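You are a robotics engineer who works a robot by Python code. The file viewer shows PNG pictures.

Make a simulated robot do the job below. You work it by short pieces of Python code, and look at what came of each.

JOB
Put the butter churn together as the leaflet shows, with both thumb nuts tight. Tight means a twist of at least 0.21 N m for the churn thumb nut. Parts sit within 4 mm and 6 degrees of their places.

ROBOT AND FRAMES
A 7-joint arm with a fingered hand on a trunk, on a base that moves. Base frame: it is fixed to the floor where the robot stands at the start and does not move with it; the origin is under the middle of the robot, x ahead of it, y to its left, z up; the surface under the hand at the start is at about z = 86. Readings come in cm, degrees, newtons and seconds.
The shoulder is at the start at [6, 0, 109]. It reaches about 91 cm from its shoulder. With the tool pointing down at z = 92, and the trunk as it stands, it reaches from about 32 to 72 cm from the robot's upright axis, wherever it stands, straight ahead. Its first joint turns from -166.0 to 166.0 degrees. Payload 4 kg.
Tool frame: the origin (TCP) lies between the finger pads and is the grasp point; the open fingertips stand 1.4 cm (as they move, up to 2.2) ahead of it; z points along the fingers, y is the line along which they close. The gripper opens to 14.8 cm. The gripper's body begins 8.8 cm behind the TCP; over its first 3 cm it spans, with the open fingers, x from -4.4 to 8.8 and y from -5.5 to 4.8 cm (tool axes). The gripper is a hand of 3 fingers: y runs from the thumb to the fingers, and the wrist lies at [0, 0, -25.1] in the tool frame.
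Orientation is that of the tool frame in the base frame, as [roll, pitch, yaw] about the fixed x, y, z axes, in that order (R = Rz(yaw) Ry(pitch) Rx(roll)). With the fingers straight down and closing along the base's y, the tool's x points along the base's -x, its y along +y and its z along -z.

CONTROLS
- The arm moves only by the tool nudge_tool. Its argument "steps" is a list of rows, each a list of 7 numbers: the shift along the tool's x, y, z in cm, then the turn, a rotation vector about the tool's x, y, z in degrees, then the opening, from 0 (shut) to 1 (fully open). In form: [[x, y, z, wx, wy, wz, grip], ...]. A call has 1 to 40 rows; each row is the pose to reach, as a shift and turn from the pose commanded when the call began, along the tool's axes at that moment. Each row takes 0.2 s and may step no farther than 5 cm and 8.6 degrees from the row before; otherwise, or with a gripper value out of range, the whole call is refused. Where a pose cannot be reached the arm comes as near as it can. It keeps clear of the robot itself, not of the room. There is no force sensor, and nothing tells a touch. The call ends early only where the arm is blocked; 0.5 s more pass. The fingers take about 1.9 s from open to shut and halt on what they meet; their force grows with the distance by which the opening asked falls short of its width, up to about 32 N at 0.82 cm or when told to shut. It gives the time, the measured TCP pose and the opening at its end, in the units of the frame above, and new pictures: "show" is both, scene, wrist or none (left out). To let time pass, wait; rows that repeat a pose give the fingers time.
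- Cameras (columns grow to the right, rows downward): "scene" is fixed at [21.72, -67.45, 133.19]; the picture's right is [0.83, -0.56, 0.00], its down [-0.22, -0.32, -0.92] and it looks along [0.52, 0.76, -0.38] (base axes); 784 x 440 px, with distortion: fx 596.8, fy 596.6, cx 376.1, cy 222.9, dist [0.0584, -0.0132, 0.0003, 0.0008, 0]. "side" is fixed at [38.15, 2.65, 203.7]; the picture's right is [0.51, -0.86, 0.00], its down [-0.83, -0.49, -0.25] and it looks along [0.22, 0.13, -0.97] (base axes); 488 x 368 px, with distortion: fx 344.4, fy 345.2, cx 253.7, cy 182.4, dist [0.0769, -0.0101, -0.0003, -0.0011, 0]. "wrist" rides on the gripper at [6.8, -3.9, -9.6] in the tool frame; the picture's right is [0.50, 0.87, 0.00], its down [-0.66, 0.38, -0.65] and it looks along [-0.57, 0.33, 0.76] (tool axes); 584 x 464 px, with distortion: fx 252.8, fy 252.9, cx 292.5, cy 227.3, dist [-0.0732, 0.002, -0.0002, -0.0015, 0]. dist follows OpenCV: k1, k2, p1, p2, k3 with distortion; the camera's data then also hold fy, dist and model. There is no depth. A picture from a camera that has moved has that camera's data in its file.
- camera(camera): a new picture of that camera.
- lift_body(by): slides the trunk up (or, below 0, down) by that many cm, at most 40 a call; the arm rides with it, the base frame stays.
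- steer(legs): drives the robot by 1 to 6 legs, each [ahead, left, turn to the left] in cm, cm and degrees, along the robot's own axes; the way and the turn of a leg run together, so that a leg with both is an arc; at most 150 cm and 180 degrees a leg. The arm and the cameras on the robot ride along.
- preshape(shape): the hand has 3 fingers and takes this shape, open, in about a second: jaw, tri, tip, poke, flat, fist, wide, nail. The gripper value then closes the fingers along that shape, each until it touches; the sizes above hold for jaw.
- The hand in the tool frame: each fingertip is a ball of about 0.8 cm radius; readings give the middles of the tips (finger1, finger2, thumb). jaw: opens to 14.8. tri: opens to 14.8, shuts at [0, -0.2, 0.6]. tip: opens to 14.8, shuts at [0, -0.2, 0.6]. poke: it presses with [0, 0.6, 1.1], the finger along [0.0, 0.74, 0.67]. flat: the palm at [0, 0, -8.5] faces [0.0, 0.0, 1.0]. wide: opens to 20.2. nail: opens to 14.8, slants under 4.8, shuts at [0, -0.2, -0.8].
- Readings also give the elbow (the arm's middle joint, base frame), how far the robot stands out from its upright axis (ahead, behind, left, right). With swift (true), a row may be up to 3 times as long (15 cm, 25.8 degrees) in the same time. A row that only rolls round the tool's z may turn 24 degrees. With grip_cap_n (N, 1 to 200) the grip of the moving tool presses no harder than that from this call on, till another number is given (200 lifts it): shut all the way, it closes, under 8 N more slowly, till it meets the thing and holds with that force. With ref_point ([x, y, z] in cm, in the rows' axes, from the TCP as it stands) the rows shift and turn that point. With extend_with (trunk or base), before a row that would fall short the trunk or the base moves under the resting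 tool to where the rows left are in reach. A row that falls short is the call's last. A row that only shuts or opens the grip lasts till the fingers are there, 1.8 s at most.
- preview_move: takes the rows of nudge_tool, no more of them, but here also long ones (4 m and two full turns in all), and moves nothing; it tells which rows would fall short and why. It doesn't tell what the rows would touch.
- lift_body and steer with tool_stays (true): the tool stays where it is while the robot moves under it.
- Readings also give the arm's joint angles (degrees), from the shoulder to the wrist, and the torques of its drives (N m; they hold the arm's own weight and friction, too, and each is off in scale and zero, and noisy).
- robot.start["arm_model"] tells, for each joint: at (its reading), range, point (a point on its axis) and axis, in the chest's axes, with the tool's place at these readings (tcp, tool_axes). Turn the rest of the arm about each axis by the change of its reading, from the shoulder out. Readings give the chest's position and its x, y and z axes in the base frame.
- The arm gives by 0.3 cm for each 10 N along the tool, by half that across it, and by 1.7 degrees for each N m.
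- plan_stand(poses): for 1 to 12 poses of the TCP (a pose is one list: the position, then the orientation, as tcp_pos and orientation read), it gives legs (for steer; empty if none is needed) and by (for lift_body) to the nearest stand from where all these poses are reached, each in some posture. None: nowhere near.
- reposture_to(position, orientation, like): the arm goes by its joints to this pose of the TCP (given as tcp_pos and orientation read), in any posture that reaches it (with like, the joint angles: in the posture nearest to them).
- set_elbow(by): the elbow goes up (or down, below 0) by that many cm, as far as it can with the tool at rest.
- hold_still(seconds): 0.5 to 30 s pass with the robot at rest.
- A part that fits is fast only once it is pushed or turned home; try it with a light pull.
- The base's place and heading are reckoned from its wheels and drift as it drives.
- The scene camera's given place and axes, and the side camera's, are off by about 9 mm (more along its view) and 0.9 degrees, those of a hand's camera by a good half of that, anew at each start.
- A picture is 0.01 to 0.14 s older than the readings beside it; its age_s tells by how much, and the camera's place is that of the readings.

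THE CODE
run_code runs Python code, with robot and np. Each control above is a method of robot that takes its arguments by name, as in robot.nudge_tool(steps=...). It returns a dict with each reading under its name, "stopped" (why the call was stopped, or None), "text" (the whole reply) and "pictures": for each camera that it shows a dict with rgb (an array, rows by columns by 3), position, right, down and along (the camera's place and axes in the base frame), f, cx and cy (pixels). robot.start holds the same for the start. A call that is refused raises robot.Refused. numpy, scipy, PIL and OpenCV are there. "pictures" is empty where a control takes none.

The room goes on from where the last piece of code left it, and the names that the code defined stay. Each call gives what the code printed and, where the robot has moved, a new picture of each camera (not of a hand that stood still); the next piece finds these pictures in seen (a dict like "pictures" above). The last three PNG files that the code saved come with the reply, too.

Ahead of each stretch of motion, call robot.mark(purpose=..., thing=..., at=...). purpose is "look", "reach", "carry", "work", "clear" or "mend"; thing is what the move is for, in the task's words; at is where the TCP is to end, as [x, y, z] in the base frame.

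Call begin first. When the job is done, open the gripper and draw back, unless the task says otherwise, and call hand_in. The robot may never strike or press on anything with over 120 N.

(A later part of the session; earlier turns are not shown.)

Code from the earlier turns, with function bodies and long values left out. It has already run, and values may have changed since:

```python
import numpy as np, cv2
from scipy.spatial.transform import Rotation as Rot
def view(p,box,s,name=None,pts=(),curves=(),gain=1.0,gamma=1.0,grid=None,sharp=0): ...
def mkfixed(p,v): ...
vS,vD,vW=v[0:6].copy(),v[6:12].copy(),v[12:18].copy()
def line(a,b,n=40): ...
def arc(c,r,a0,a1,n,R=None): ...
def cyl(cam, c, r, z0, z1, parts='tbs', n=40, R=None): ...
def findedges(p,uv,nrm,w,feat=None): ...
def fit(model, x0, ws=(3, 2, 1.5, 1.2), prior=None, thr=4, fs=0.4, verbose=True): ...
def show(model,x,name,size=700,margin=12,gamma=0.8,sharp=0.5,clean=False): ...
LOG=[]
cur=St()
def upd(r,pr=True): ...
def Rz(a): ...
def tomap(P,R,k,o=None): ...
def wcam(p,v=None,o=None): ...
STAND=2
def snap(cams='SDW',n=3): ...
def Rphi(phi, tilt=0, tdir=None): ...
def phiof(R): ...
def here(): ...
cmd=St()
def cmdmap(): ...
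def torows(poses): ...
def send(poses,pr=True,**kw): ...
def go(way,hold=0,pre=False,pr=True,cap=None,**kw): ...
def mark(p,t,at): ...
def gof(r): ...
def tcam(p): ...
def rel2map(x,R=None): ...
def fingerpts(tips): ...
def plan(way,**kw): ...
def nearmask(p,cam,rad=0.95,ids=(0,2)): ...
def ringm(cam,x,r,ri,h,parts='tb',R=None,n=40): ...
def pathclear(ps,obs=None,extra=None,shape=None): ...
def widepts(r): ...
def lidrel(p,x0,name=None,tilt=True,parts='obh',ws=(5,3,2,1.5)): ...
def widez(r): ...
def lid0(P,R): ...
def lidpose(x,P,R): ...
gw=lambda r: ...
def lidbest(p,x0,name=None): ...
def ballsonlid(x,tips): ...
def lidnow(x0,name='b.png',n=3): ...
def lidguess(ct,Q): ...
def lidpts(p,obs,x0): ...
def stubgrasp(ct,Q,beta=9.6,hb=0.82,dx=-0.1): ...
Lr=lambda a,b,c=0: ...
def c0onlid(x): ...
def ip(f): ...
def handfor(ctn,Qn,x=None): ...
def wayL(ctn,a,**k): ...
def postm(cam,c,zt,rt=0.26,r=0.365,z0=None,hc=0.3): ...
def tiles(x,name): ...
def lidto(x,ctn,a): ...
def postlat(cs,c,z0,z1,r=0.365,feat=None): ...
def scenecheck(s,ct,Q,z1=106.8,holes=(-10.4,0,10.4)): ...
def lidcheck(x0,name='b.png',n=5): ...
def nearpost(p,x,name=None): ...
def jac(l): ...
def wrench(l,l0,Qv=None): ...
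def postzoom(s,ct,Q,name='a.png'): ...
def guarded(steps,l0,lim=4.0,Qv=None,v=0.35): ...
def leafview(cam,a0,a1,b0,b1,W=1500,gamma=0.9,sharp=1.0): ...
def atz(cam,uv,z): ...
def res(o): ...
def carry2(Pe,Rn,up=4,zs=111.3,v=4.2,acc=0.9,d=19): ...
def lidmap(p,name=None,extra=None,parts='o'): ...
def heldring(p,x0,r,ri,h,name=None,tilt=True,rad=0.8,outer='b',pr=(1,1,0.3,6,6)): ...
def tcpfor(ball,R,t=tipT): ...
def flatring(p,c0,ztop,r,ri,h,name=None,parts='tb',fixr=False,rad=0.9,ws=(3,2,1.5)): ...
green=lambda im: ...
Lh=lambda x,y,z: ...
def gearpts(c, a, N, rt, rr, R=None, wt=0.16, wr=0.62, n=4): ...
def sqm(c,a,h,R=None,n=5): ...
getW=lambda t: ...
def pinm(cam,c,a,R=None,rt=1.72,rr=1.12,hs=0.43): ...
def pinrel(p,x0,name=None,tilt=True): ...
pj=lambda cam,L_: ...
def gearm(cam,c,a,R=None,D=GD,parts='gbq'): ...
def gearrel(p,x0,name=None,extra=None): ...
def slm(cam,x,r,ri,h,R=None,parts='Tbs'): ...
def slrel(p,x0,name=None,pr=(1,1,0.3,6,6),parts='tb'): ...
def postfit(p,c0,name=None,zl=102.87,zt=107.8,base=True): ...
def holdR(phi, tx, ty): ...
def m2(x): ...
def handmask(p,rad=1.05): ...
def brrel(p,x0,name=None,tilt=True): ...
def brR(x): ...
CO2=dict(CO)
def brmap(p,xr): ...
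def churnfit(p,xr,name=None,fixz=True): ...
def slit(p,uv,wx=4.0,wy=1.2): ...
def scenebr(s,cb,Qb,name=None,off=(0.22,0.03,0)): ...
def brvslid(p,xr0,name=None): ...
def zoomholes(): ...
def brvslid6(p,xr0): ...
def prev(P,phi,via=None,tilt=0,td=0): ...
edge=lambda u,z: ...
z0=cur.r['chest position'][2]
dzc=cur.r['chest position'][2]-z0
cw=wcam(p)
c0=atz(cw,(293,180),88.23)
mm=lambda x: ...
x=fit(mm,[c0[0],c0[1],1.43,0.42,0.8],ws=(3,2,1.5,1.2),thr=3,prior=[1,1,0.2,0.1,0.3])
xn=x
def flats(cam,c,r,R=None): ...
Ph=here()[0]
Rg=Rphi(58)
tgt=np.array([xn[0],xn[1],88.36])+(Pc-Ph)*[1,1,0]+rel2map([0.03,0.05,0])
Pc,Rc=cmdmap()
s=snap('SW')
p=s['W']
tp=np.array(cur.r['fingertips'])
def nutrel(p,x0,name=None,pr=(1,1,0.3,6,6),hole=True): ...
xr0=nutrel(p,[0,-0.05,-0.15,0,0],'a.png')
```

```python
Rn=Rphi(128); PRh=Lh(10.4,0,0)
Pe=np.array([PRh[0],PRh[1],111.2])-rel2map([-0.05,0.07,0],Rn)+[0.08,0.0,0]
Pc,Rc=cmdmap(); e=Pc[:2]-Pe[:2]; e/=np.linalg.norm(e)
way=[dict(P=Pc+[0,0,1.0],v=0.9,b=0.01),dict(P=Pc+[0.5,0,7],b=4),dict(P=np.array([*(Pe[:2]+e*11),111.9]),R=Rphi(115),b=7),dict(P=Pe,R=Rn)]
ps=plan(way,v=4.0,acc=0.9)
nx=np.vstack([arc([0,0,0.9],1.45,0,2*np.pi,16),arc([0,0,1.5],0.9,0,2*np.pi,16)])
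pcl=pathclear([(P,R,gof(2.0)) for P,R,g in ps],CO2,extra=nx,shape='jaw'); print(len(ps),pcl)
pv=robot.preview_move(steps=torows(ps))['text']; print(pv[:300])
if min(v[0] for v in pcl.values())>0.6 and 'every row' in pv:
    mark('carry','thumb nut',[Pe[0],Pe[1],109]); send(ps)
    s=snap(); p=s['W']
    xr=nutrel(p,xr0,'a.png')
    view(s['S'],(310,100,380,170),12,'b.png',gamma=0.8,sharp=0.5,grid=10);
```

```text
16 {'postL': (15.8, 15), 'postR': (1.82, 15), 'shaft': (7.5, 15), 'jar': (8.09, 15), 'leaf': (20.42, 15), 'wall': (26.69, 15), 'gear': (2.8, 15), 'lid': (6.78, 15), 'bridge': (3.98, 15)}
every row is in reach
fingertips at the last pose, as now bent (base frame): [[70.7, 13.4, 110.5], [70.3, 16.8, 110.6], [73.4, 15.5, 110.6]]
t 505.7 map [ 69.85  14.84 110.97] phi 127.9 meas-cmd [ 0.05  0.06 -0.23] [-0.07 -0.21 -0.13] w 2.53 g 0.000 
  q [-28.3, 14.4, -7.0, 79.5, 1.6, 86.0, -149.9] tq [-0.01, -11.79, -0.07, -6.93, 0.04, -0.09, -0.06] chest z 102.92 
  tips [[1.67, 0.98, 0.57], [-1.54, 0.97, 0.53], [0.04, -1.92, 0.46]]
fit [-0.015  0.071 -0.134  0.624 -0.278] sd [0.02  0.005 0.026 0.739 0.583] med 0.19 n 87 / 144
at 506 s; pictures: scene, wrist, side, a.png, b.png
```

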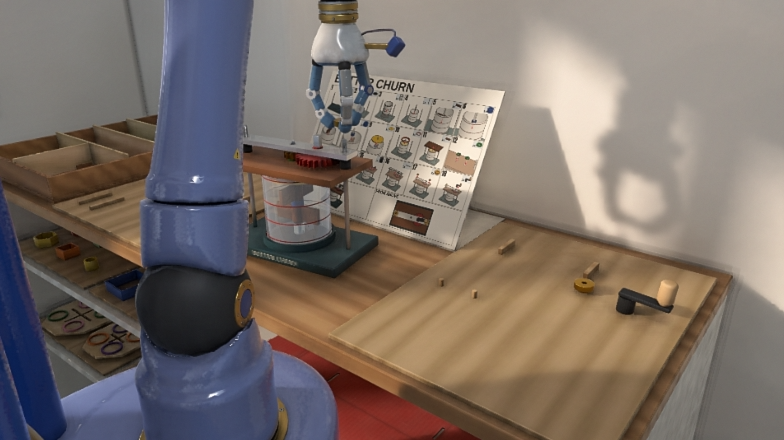

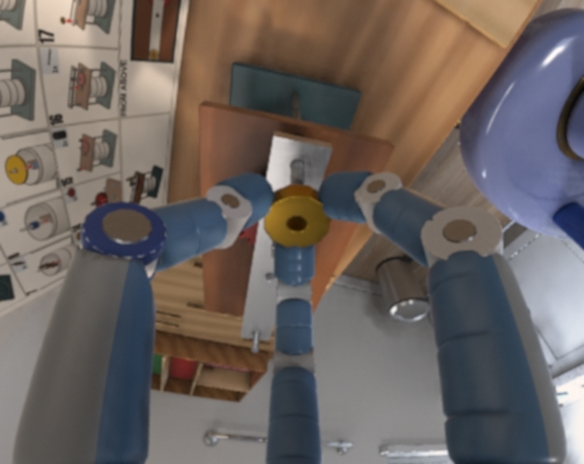

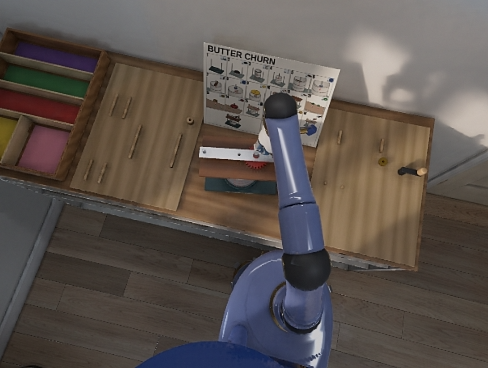

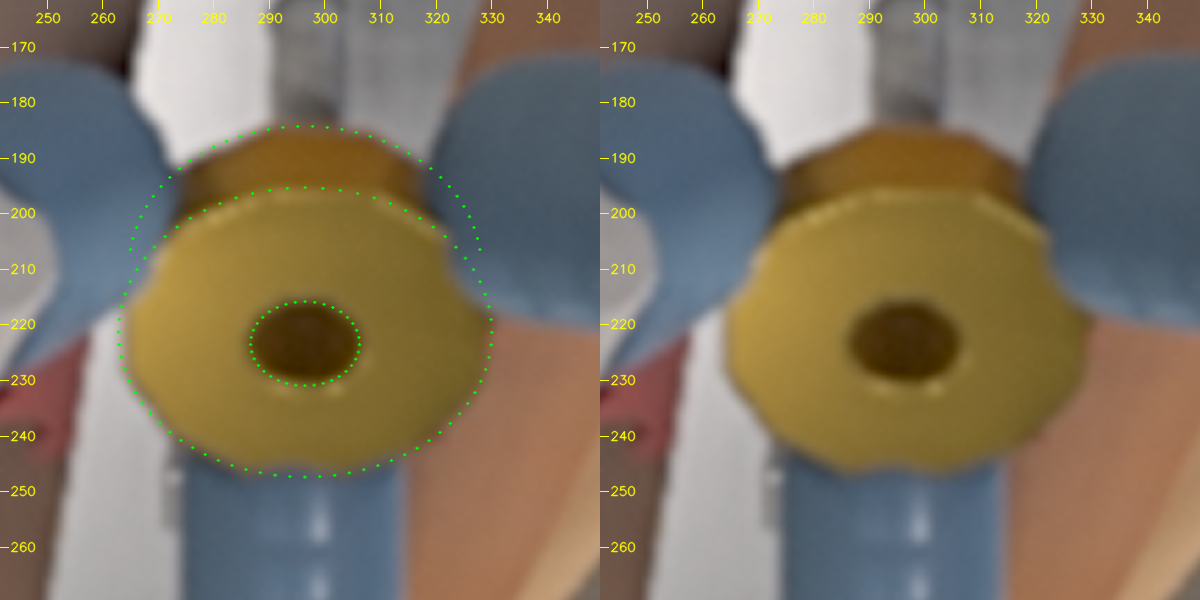

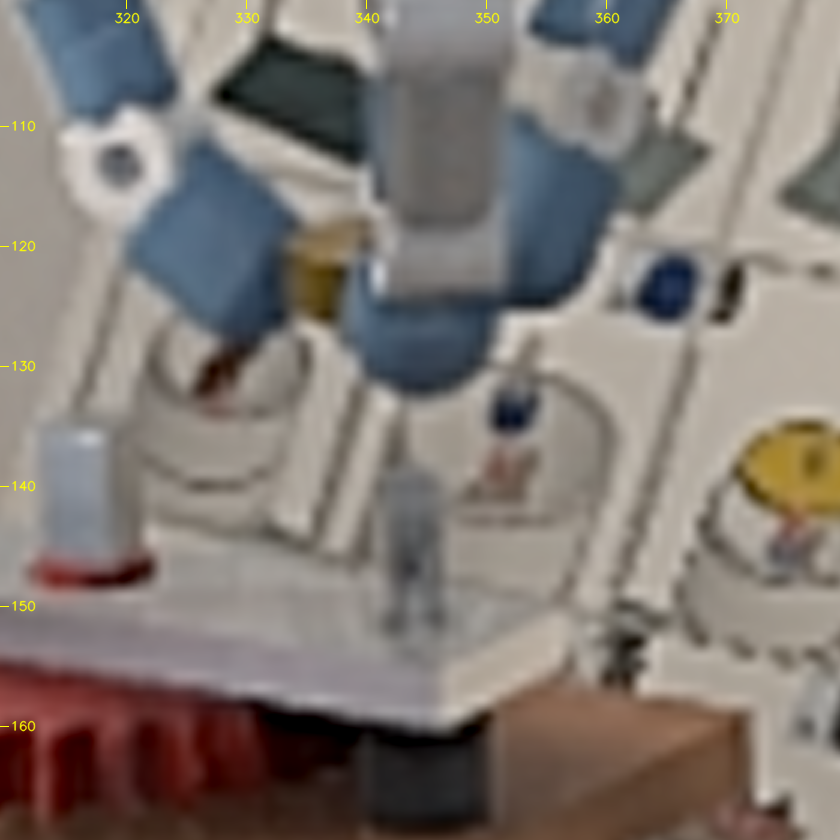

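```python
cs=mkfixed(s['S'],vS); Ph,Rh=here()
X=Ph+fingerpts(p['tips'])@Rh.T+[0.2,0.05,0]
view(s['S'],(300,60,390,150),11,'a.png',gamma=0.8,sharp=0.6,grid=10,curves=[cs.proj(X)]);
view(p,(255,120,345,200),11,'b.png',gamma=0.9,sharp=0.6,grid=10);
```

```text
at 506 s; pictures: a.png, b.png
```

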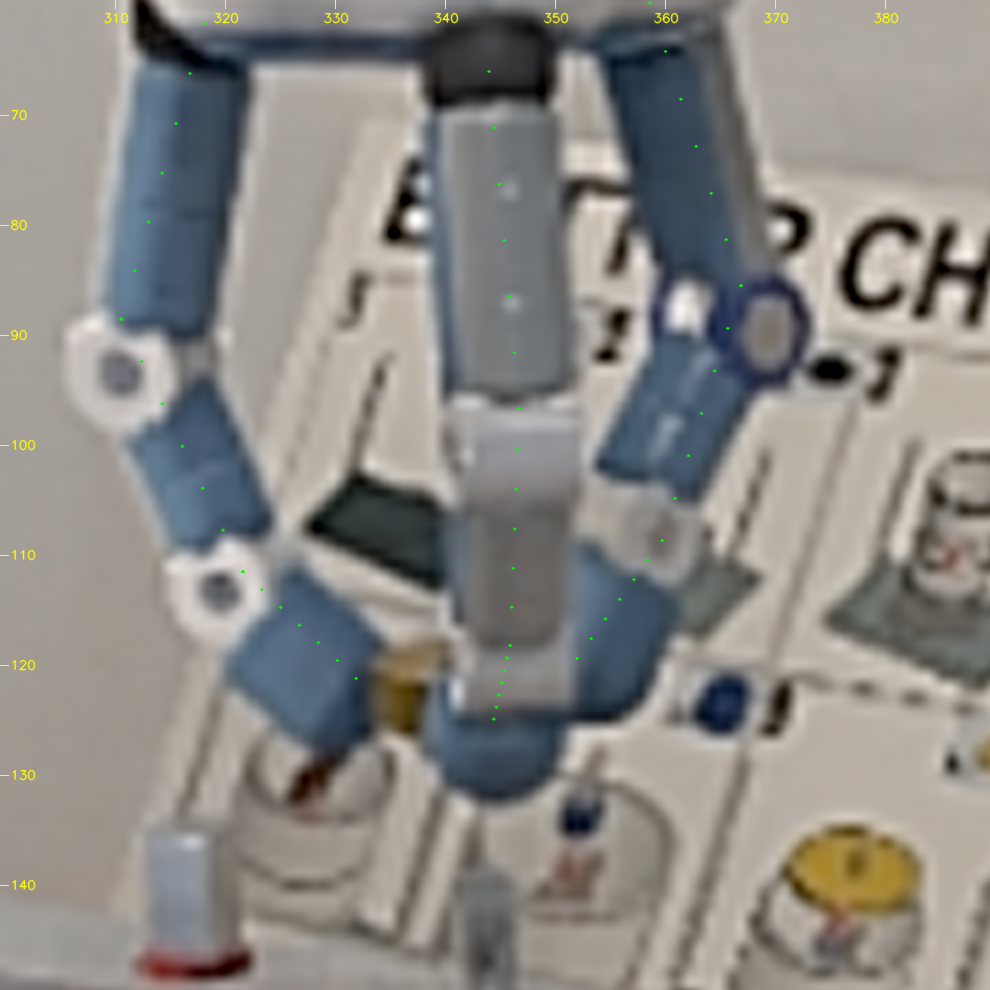

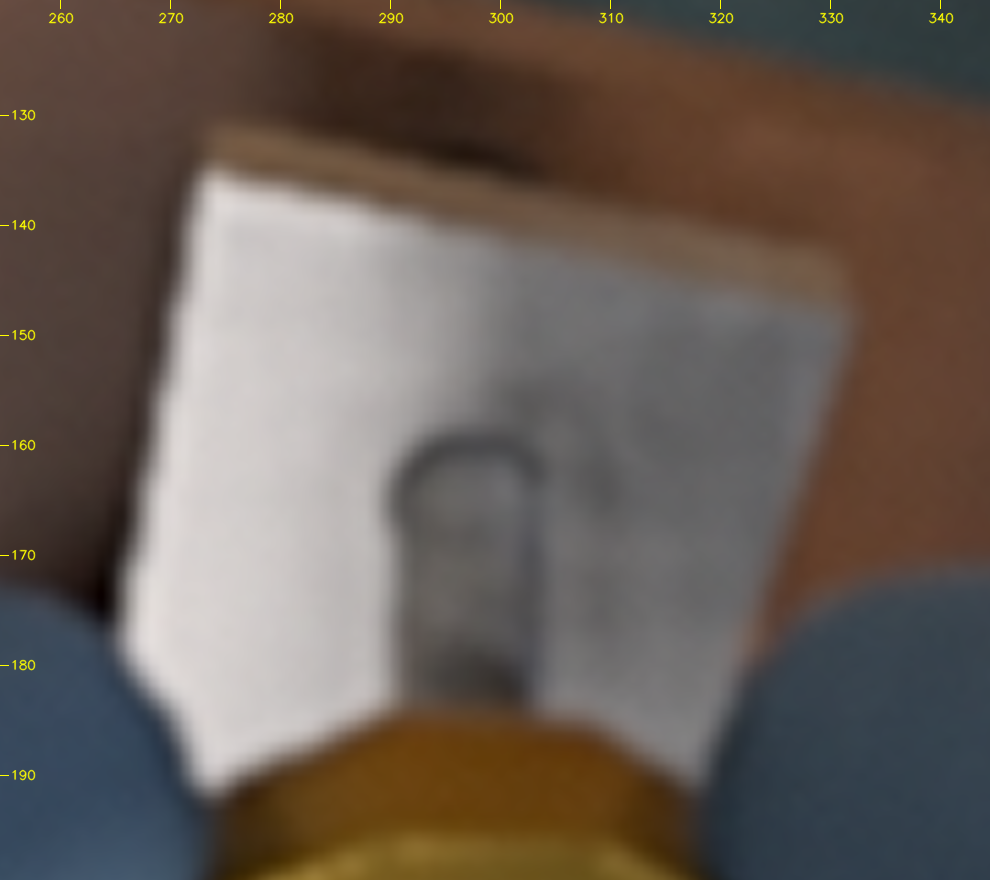

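```python
ZBR=105.67
def brpost(p,side,name=None,x0=None):
    # side +1: right post. Fits the seated bridge and the bare post in the wrist picture; returns post x,y
    cw=wcam(p); handmask(p,1.0); ct=tcam(p); mk=p['mask'].astype(np.uint8)
    H=np.vstack([arc([0,0,-0.1],1.6,0,6.28,24),arc([0,0,-1.0],1.6,0,6.28,24)]); cv2.fillConvexPoly(mk,cv2.convexHull(ct.proj(H).round().astype(np.int32)),1); p['mask']=mk>0
    def mm(x):
        Q=Rz(x[3]); c=np.array(x[:3]); Lp=lambda a,b:c+Q@np.array([side*a,b,0]); o=[]
        for sg in (-1,1): o.append(line(Lp(-1.52,sg*1.70),Lp(22.3,sg*1.70),90)[1:-1])
        o.append(line(Lp(-1.52,-1.7),Lp(-1.52,1.7),24)[1:-1]); o.append(line(Lp(22.32,-1.7),Lp(22.32,1.7),12)[1:-1])
        o+=cyl(cw,c+Q@[0,x[4],0],0.38,x[2]+0.3,107.6,'s',60)
        return [(cw,k) for k in o]
    c0=Lh(10.4*side,0,0) if x0 is None else x0
    x=fit(mm,[c0[0],c0[1],ZBR,116.4,0],ws=(4,3,2,1.5,1.2),thr=3,prior=[1,1,0.1,1,0.05])
    if name: show(mm,x,name,900,margin=10)
    return (np.array(x[:3])+Rz(x[3])@[0,x[4],0]),x
pp,x=brpost(p,1,'a.png'); Ph,Rh=here(); Qh=Rz(phiof(Rh))
Rs=Rot.from_rotvec(np.radians([xr[3],xr[4],0])).as_matrix(); nb=Ph+rel2map(xr[:3]-Rs[:,2]*1.0,Rh)
print('post',pp,'nut',nb,'d (hand)',Qh.T@(pp-nb),'TCP',Ph,'cmd',cmdmap()[0])
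xl=lidmap(p); print('post from lid',xl[:2]+Rz(xl[3]+180)[:2,:2]@[10.4,0])
```

```text
fit [ 69.67   14.697 105.796 116.167  -0.007] sd [0.009 0.011 0.027 0.031 0.008] med 0.11 n 146 / 232
post [ 69.676  14.7   105.796] nut [ 69.642  14.834 109.927] d (hand) [-0.127  0.055 -4.131] TCP [ 69.696  14.892 111.061] cmd [ 69.801  14.783 111.2  ]
fit [ 65.213  23.738 102.93  116.403] sd [0.01  0.011 0.021 0.059] med 0.19 n 90 / 148
post from lid [69.838 14.423]
at 506 s; pictures: a.png
```

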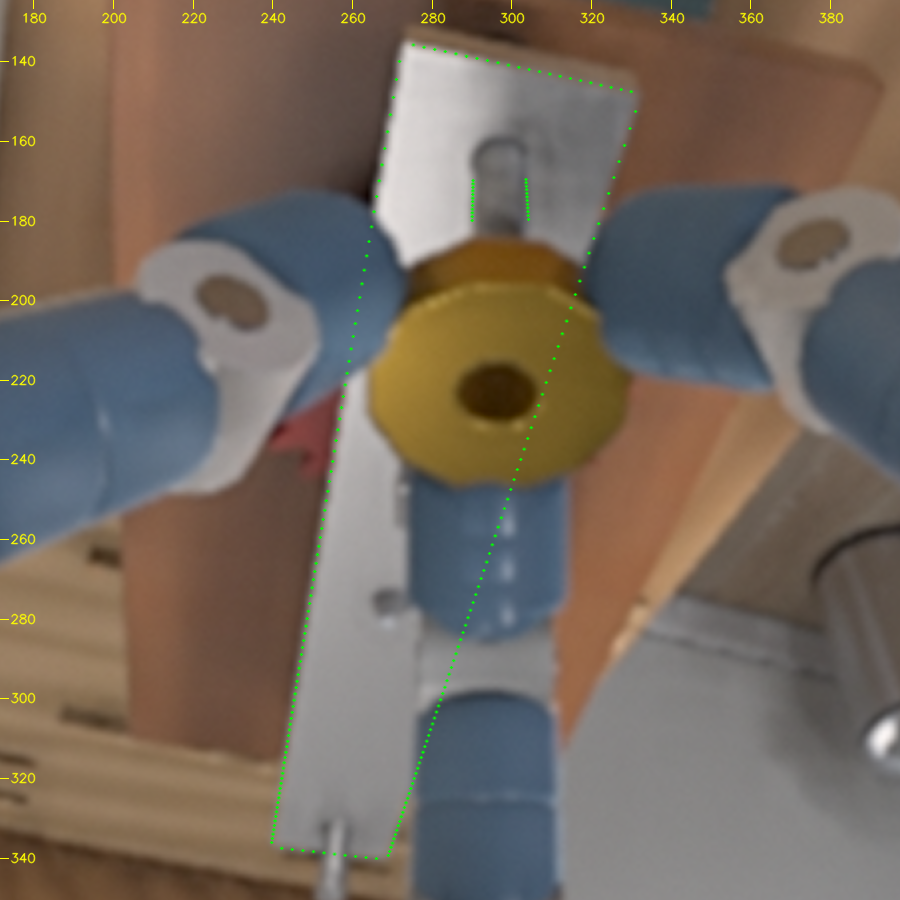

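```python
Pc,Rc=cmdmap(); d=Qh@np.array([-0.09,0.055,0]); l0=LOG[-1]
go([dict(P=Pc+d-[0,0,0.9],b=0.3),dict(P=Pc+d-[0,0,1.95])],v=0.6,acc=0.25,pr=False)
F,T=wrench(LOG[-1],l0,Qh); print(F,T,tomap(cur.P,cur.R,STAND)[0],cmdmap()[0])
if F[2]<2.5: guarded([0.25,0.25],l0,lim=2.5,Qv=Qh,v=0.3)
s=snap('SW'); p=s['W']
xr=nutrel(p,xr,'a.png'); pp,x=brpost(p,1); Ph,Rh=here(); print('nut top over bridge',Ph[2]+xr[2]-x[2], Qh.T@(pp-Ph-rel2map(xr[:3],Rh)))
view(s['S'],(310,100,380,170),12,'b.png',gamma=0.8,sharp=0.5,grid=10);
```

```text
[-0.7 -0.3 -0.2] [-0.05 -0.19  0.05] [ 69.833  14.892 109.12 ] [ 69.813  14.679 109.25 ]
z 108.87 lag -0.13 [-0.9  0.4  0.7] [-0.05 -0.08  0.02]
z 108.64 lag -0.11 [-0.5 -1.2 -0.2] [-0.24 -0.12  0.03]
fit [-0.021  0.092 -0.151 -0.897 -0.63 ] sd [0.023 0.006 0.03  0.753 0.69 ] med 0.26 n 89 / 144
fit [ 69.675  14.682 105.76  116.168   0.   ] sd [0.008 0.012 0.02  0.035 0.067] med 0.11 n 121 / 232
nut top over bridge 2.7596877134873665 [ 0.001 -0.042 -2.759]
at 508 s; pictures: scene, wrist, side, a.png, b.png
```

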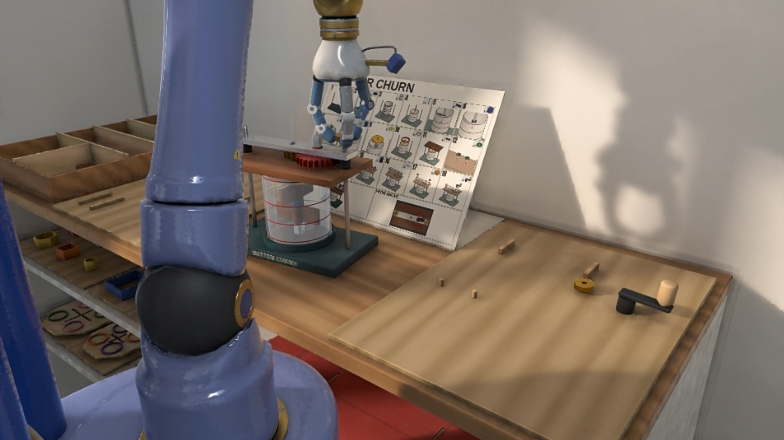

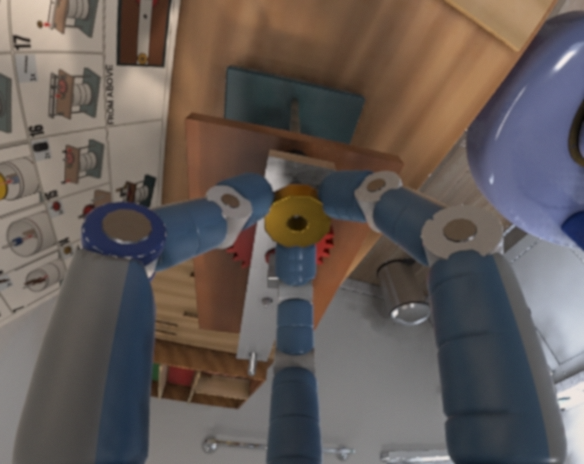

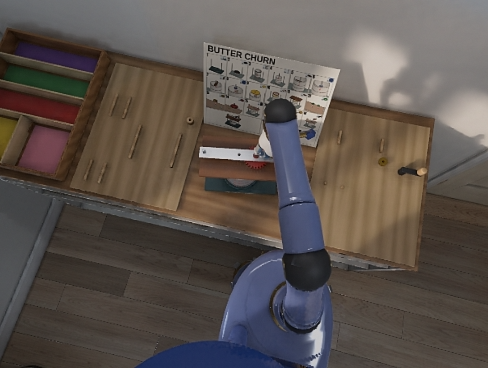

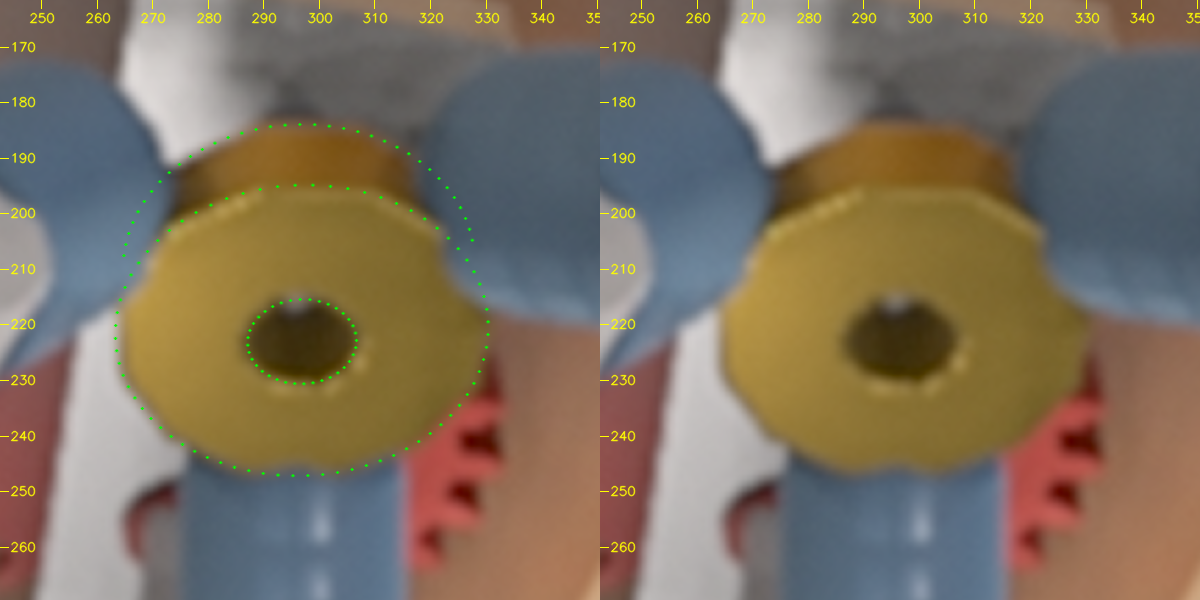

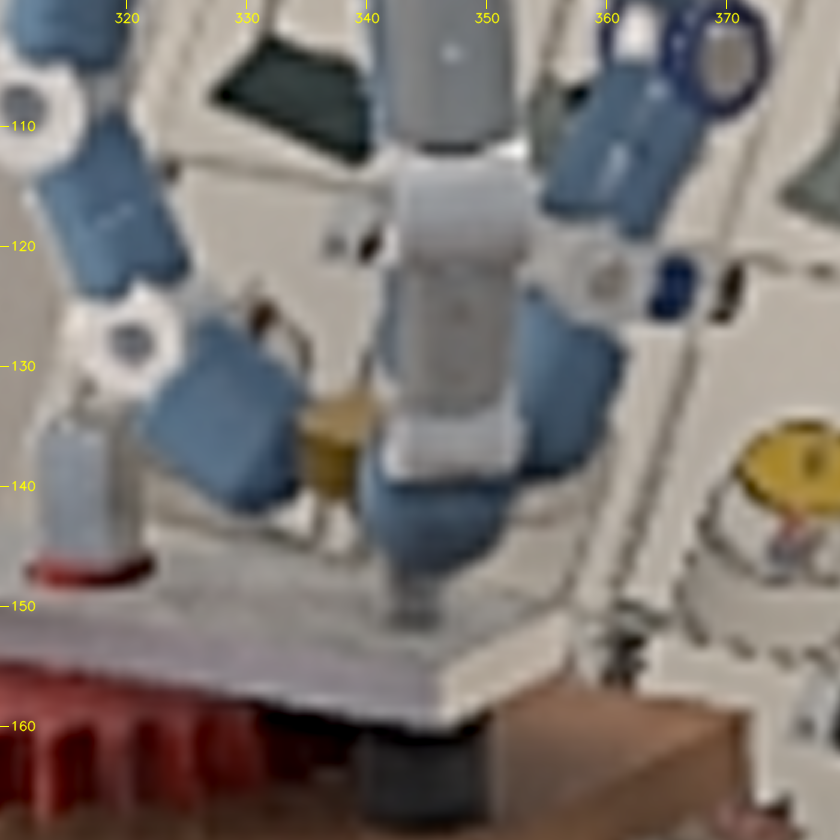

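```python
guarded([0.25,0.25,0.25,0.25],l0,lim=2.0,Qv=Qh,v=0.3)
s=snap('SW'); p=s['W']
xr=nutrel(p,xr,'a.png'); pp,x=brpost(p,1); Ph,Rh=here(); print('nut top over bridge',Ph[2]+xr[2]-x[2], Qh.T@(pp-Ph-rel2map(xr[:3],Rh)),cmdmap()[0])
view(s['S'],(310,100,380,170),12,'b.png',gamma=0.8,sharp=0.5,grid=10);
```

```text
z 108.49 lag -0.01 [-0.5 -0.2  0.3] [-0.03 -0.11  0.03]
z 108.15 lag -0.10 [-0.4 -0.1  0.4] [ 0.01 -0.15  0.03]
z 107.87 lag -0.13 [-0.5  0.2  0. ] [-0.06 -0.15  0.03]
z 107.51 lag -0.24 [-1.3 -0.  -1.8] [-0.09 -0.1   0.04]
fit [-0.116  0.106 -0.064 -0.33   0.766] sd [0.022 0.006 0.03  0.743 0.63 ] med 0.28 n 80 / 144
fit [ 69.689  14.737 105.783 116.074   0.   ] sd [0.008 0.011 0.019 0.036 0.067] med 0.1 n 117 / 232
nut top over bridge 1.8214397501212716 [ 0.124  0.007 -1.821] [ 69.813  14.679 107.75 ]
at 510 s; pictures: scene, wrist, side, a.png, b.png
```

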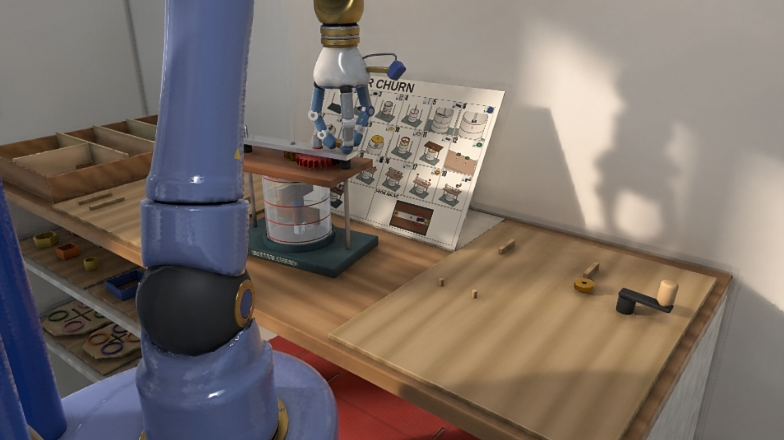

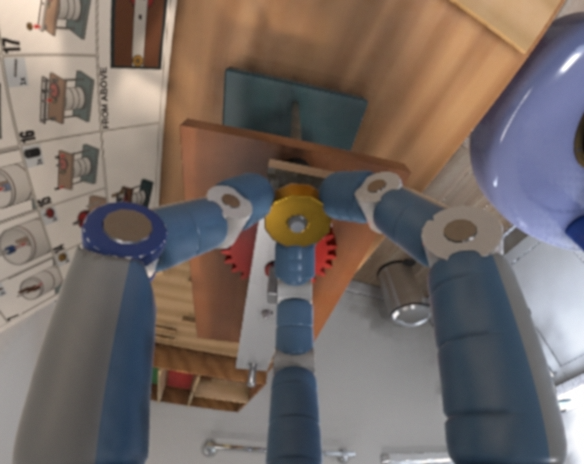

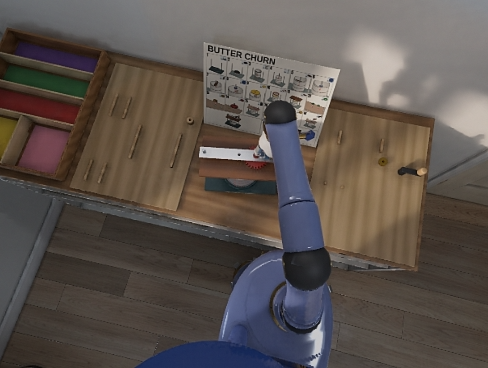

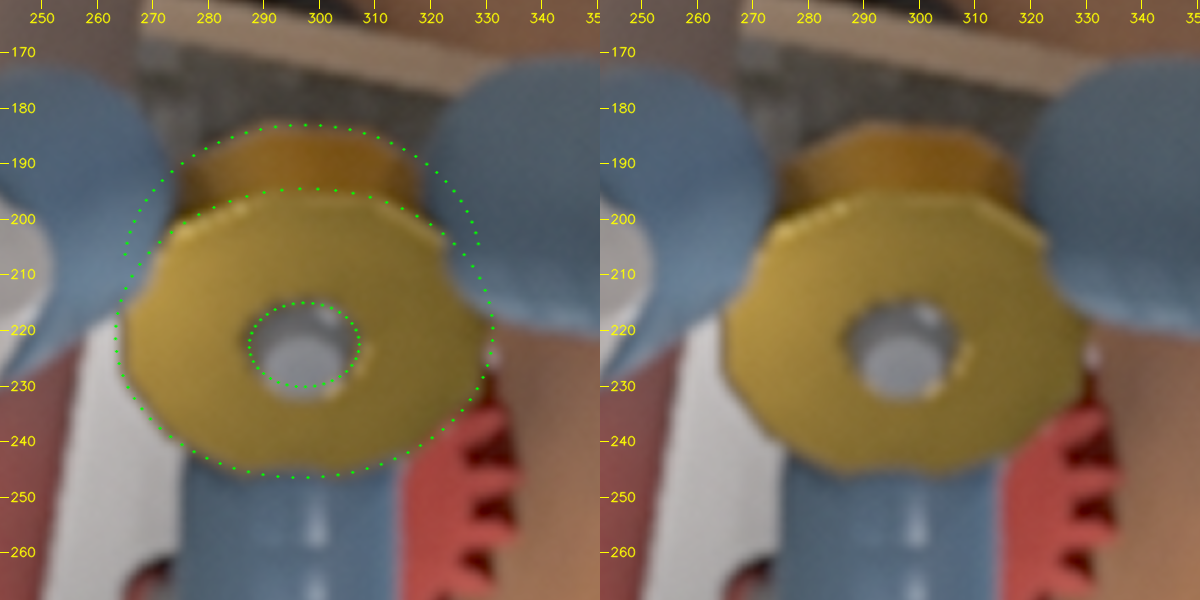

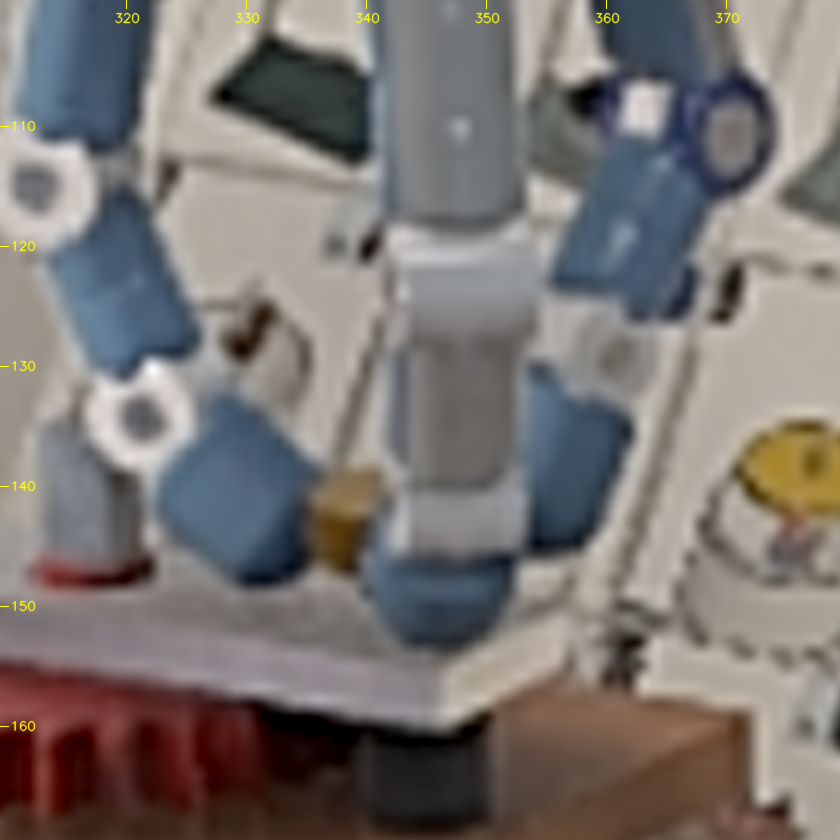

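```python
print(LOG[-1]['joint torques'],l0['joint torques'])
guarded([0.15,0.15],l0,lim=2.0,Qv=Qh,v=0.3)
s=snap('SW'); p=s['W']
xr=nutrel(p,xr,'a.png'); pp,x=brpost(p,1); Ph,Rh=here(); print('nut top over bridge',Ph[2]+xr[2]-x[2], Qh.T@(pp-Ph-rel2map(xr[:3],Rh)),cmdmap()[0],Ph)
view(s['S'],(310,100,380,170),12,'b.png',gamma=0.8,sharp=0.5,grid=10);
```

```text
[-0.71, -12.28, 0.31, -7.48, 0.27, 0.02, -0.02] [-0.01, -11.79, -0.07, -6.93, 0.04, -0.09, -0.06]
z 107.47 lag -0.13 [-1.8 -2.8  2.9] [-0.09 -0.13  0.  ]
fit [-0.116  0.078 -0.068 -0.073  0.455] sd [0.026 0.007 0.034 0.748 0.629] med 0.32 n 77 / 144
fit [ 69.704  14.721 105.697 116.217   0.   ] sd [0.008 0.012 0.02  0.037 0.067] med 0.12 n 116 / 232
nut top over bridge 1.8024003564965767 [ 0.112  0.014 -1.802] [ 69.813  14.679 107.6  ] [ 69.775  14.781 107.567]
at 510 s; pictures: scene, wrist, side, a.png, b.png
```

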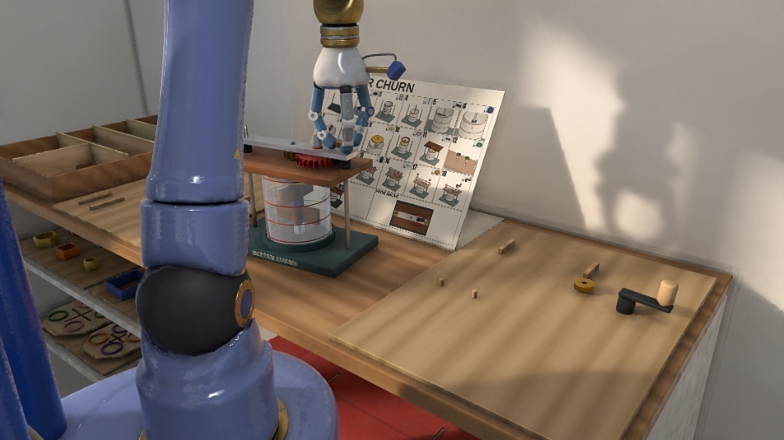

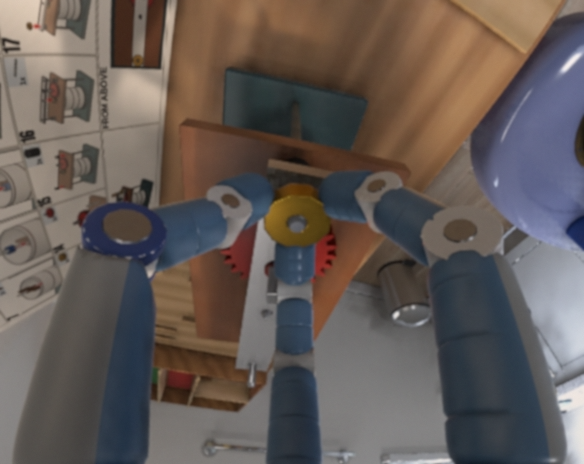

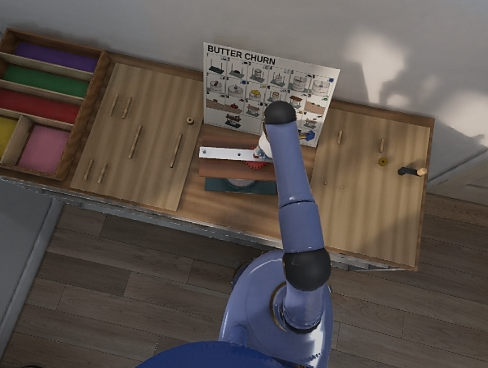

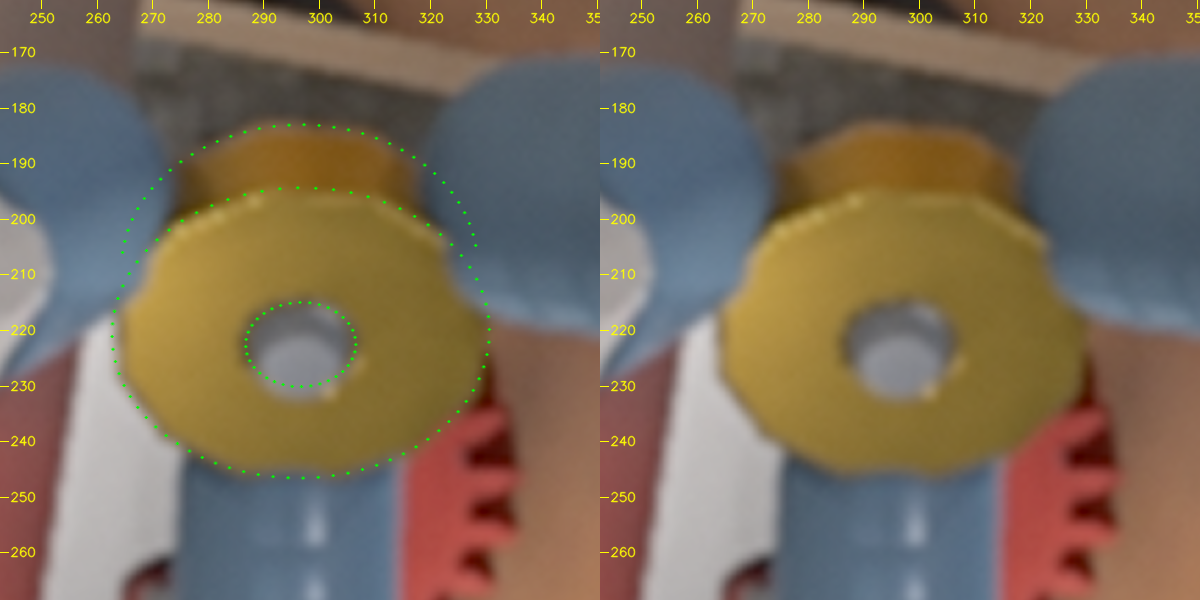

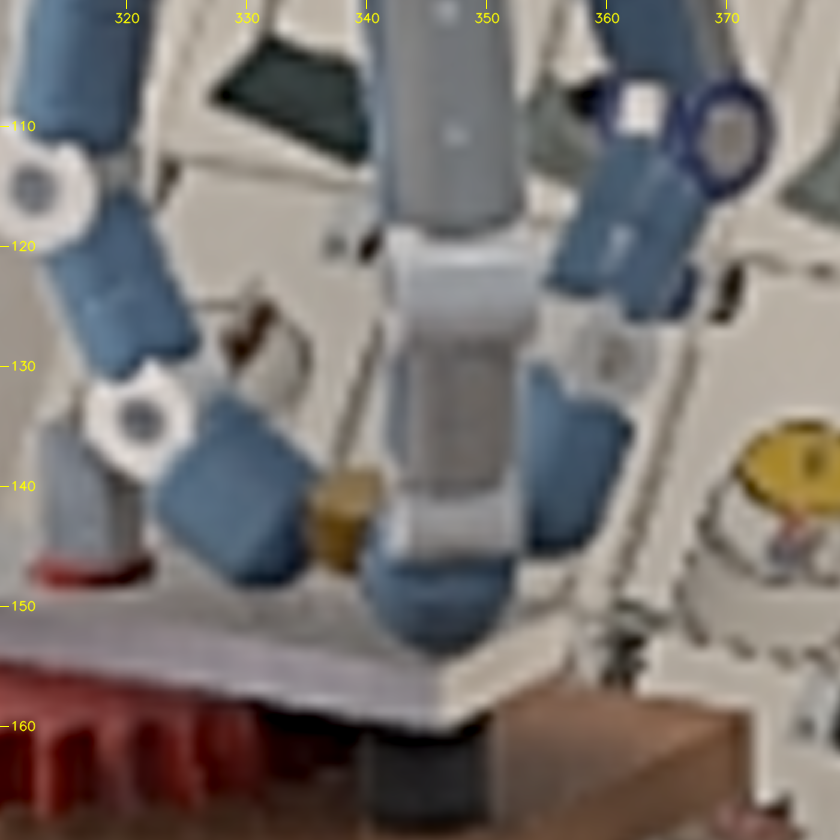

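```python
def spinposes(ax,dphi,dz=0,g0=None,g1=None,w=16,acc=6):
    # turn the hand about the upright axis through ax (map x,y); eased at both ends
    Pc,Rc=cmdmap(); g0=cmd.g if g0 is None else g0; g1=g0 if g1 is None else g1; A=abs(dphi)
    a=np.linspace(0,A,400); vm=np.minimum(w,np.minimum(np.sqrt(9+2*acc*a),np.sqrt(9+2*acc*(A-a)))); T=np.r_[0,np.cumsum(np.diff(a)/((vm[1:]+vm[:-1])/2))]; n=int(np.ceil(T[-1]))
    f=np.interp(np.arange(1,n+1)*T[-1]/n,T,a)/A; c=np.array([ax[0],ax[1],0.]); o=[]
    for k in f: Q=Rz(dphi*k); o.append((c+Q@(Pc-c)+[0,0,dz*k],Q@Rc,g0+(g1-g0)*k))
    return o
def nutstate(side,name=None):
    global s,p,xr
    import io,contextlib
    s=snap('SW'); p=s['W']
    with contextlib.redirect_stdout(io.StringIO()):
        xr=nutrel(p,xr,name); pp,x=brpost(p,side)
    Ph,Rh=here(); Qh=Rz(phiof(Rh)); F,T=wrench(LOG[-1],l0,Qh)
    print('t',cur.r['clock'],'phi %.1f'%phiof(Rh),'q7',cur.r['joint angles'][6],'tq7',cur.r['joint torques'][6],'z cmd %.2f meas %.2f'%(cmdmap()[0][2],Ph[2]),'F',F,'Tz',T[2],'\n   nut rel',xr.round(2),'over bridge %.2f'%(Ph[2]+xr[2]-x[2]),'post',pp.round(2),'tips',cur.r['fingertips'])
mark('work','thumb nut',cmdmap()[0]-[0,0,0.35])
AX=cmdmap()[0]+rel2map([-0.07,0.05,0])
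ps=spinposes(AX,-120,-0.03,w=8.3,acc=4)
send(ps,pr=False); nutstate(1,'a.png')
view(s['S'],(310,100,380,170),12,'b.png',gamma=0.8,sharp=0.5,grid=10);
```

```text
t 513.7 phi 8.1 q7 -33.7 tq7 -0.03 z cmd 107.57 meas 107.53 F [-0.4 -1.3  1.6] Tz 0.03 
   nut rel [-0.08  0.09 -0.02 -0.94 -0.32] over bridge 1.78 post [ 69.41  15.13 105.73] tips [[1.75, 0.99, 0.52], [-1.61, 1.03, 0.49], [0.04, -1.92, 0.46]]
at 514 s; pictures: scene, wrist, side, a.png, b.png
```

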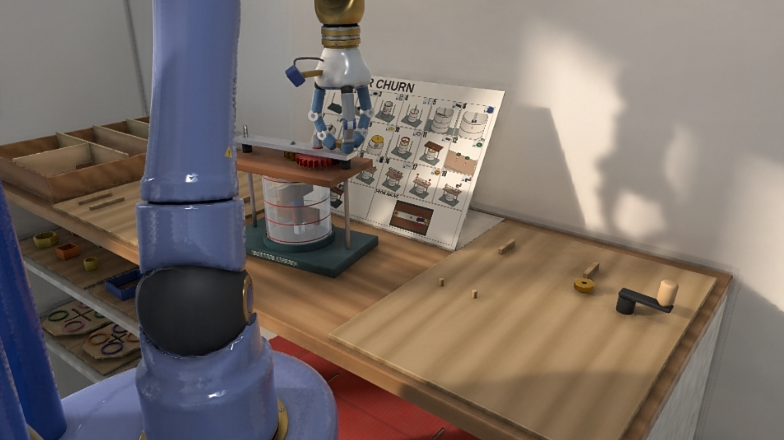

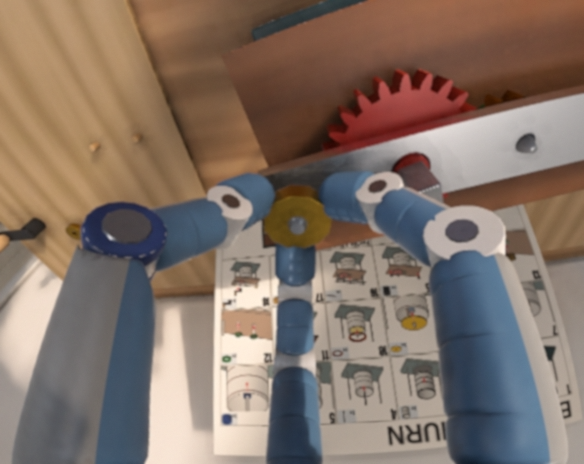

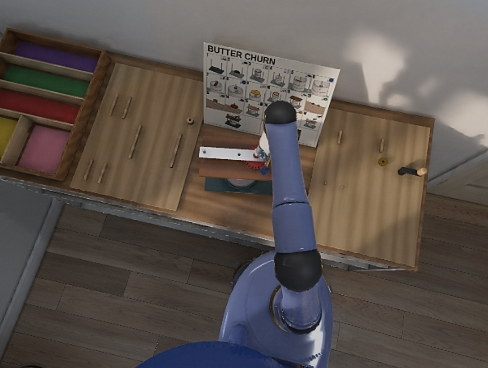

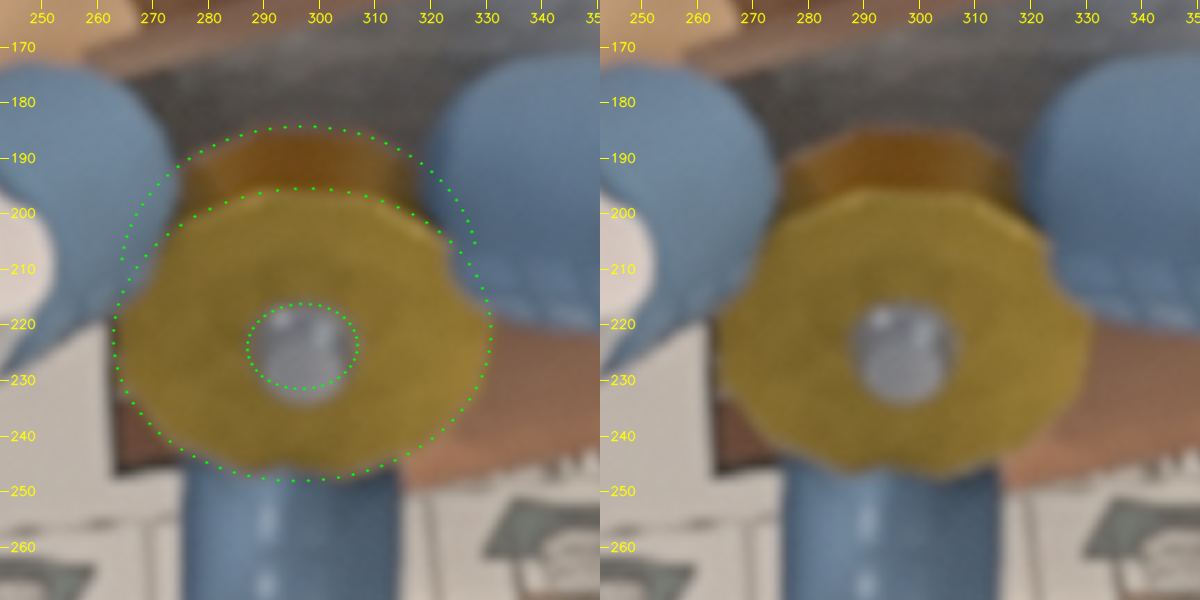

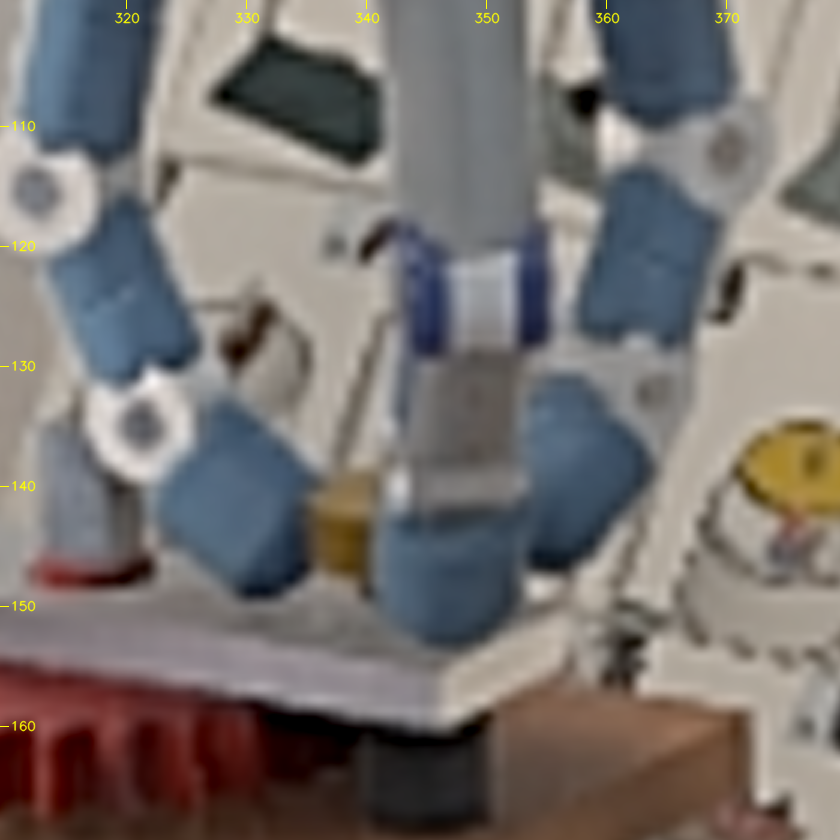

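```python
ps=spinposes(AX,-190,-0.07,w=16,acc=6)
try: send(ps,pr=False)
except robot.Refused as e:
    print('refused',e); send(ps,pr=False,swift=True)
nutstate(1,'a.png')
view(s['S'],(310,100,380,170),12,'b.png',gamma=0.8,sharp=0.5,grid=10);
```

```text
t 517.3 phi 177.7 q7 148.2 tq7 0.03 z cmd 107.50 meas 107.33 F [-0.6 -2.7  1.4] Tz 0.09 
   nut rel [-0.1   0.12 -0.03 -0.02  0.26] over bridge 1.79 post [ 69.63  14.78 105.51] tips [[1.77, 0.98, 0.5], [-1.61, 1.03, 0.49], [0.04, -1.92, 0.46]]
at 517 s; pictures: scene, wrist, side, a.png, b.png
```

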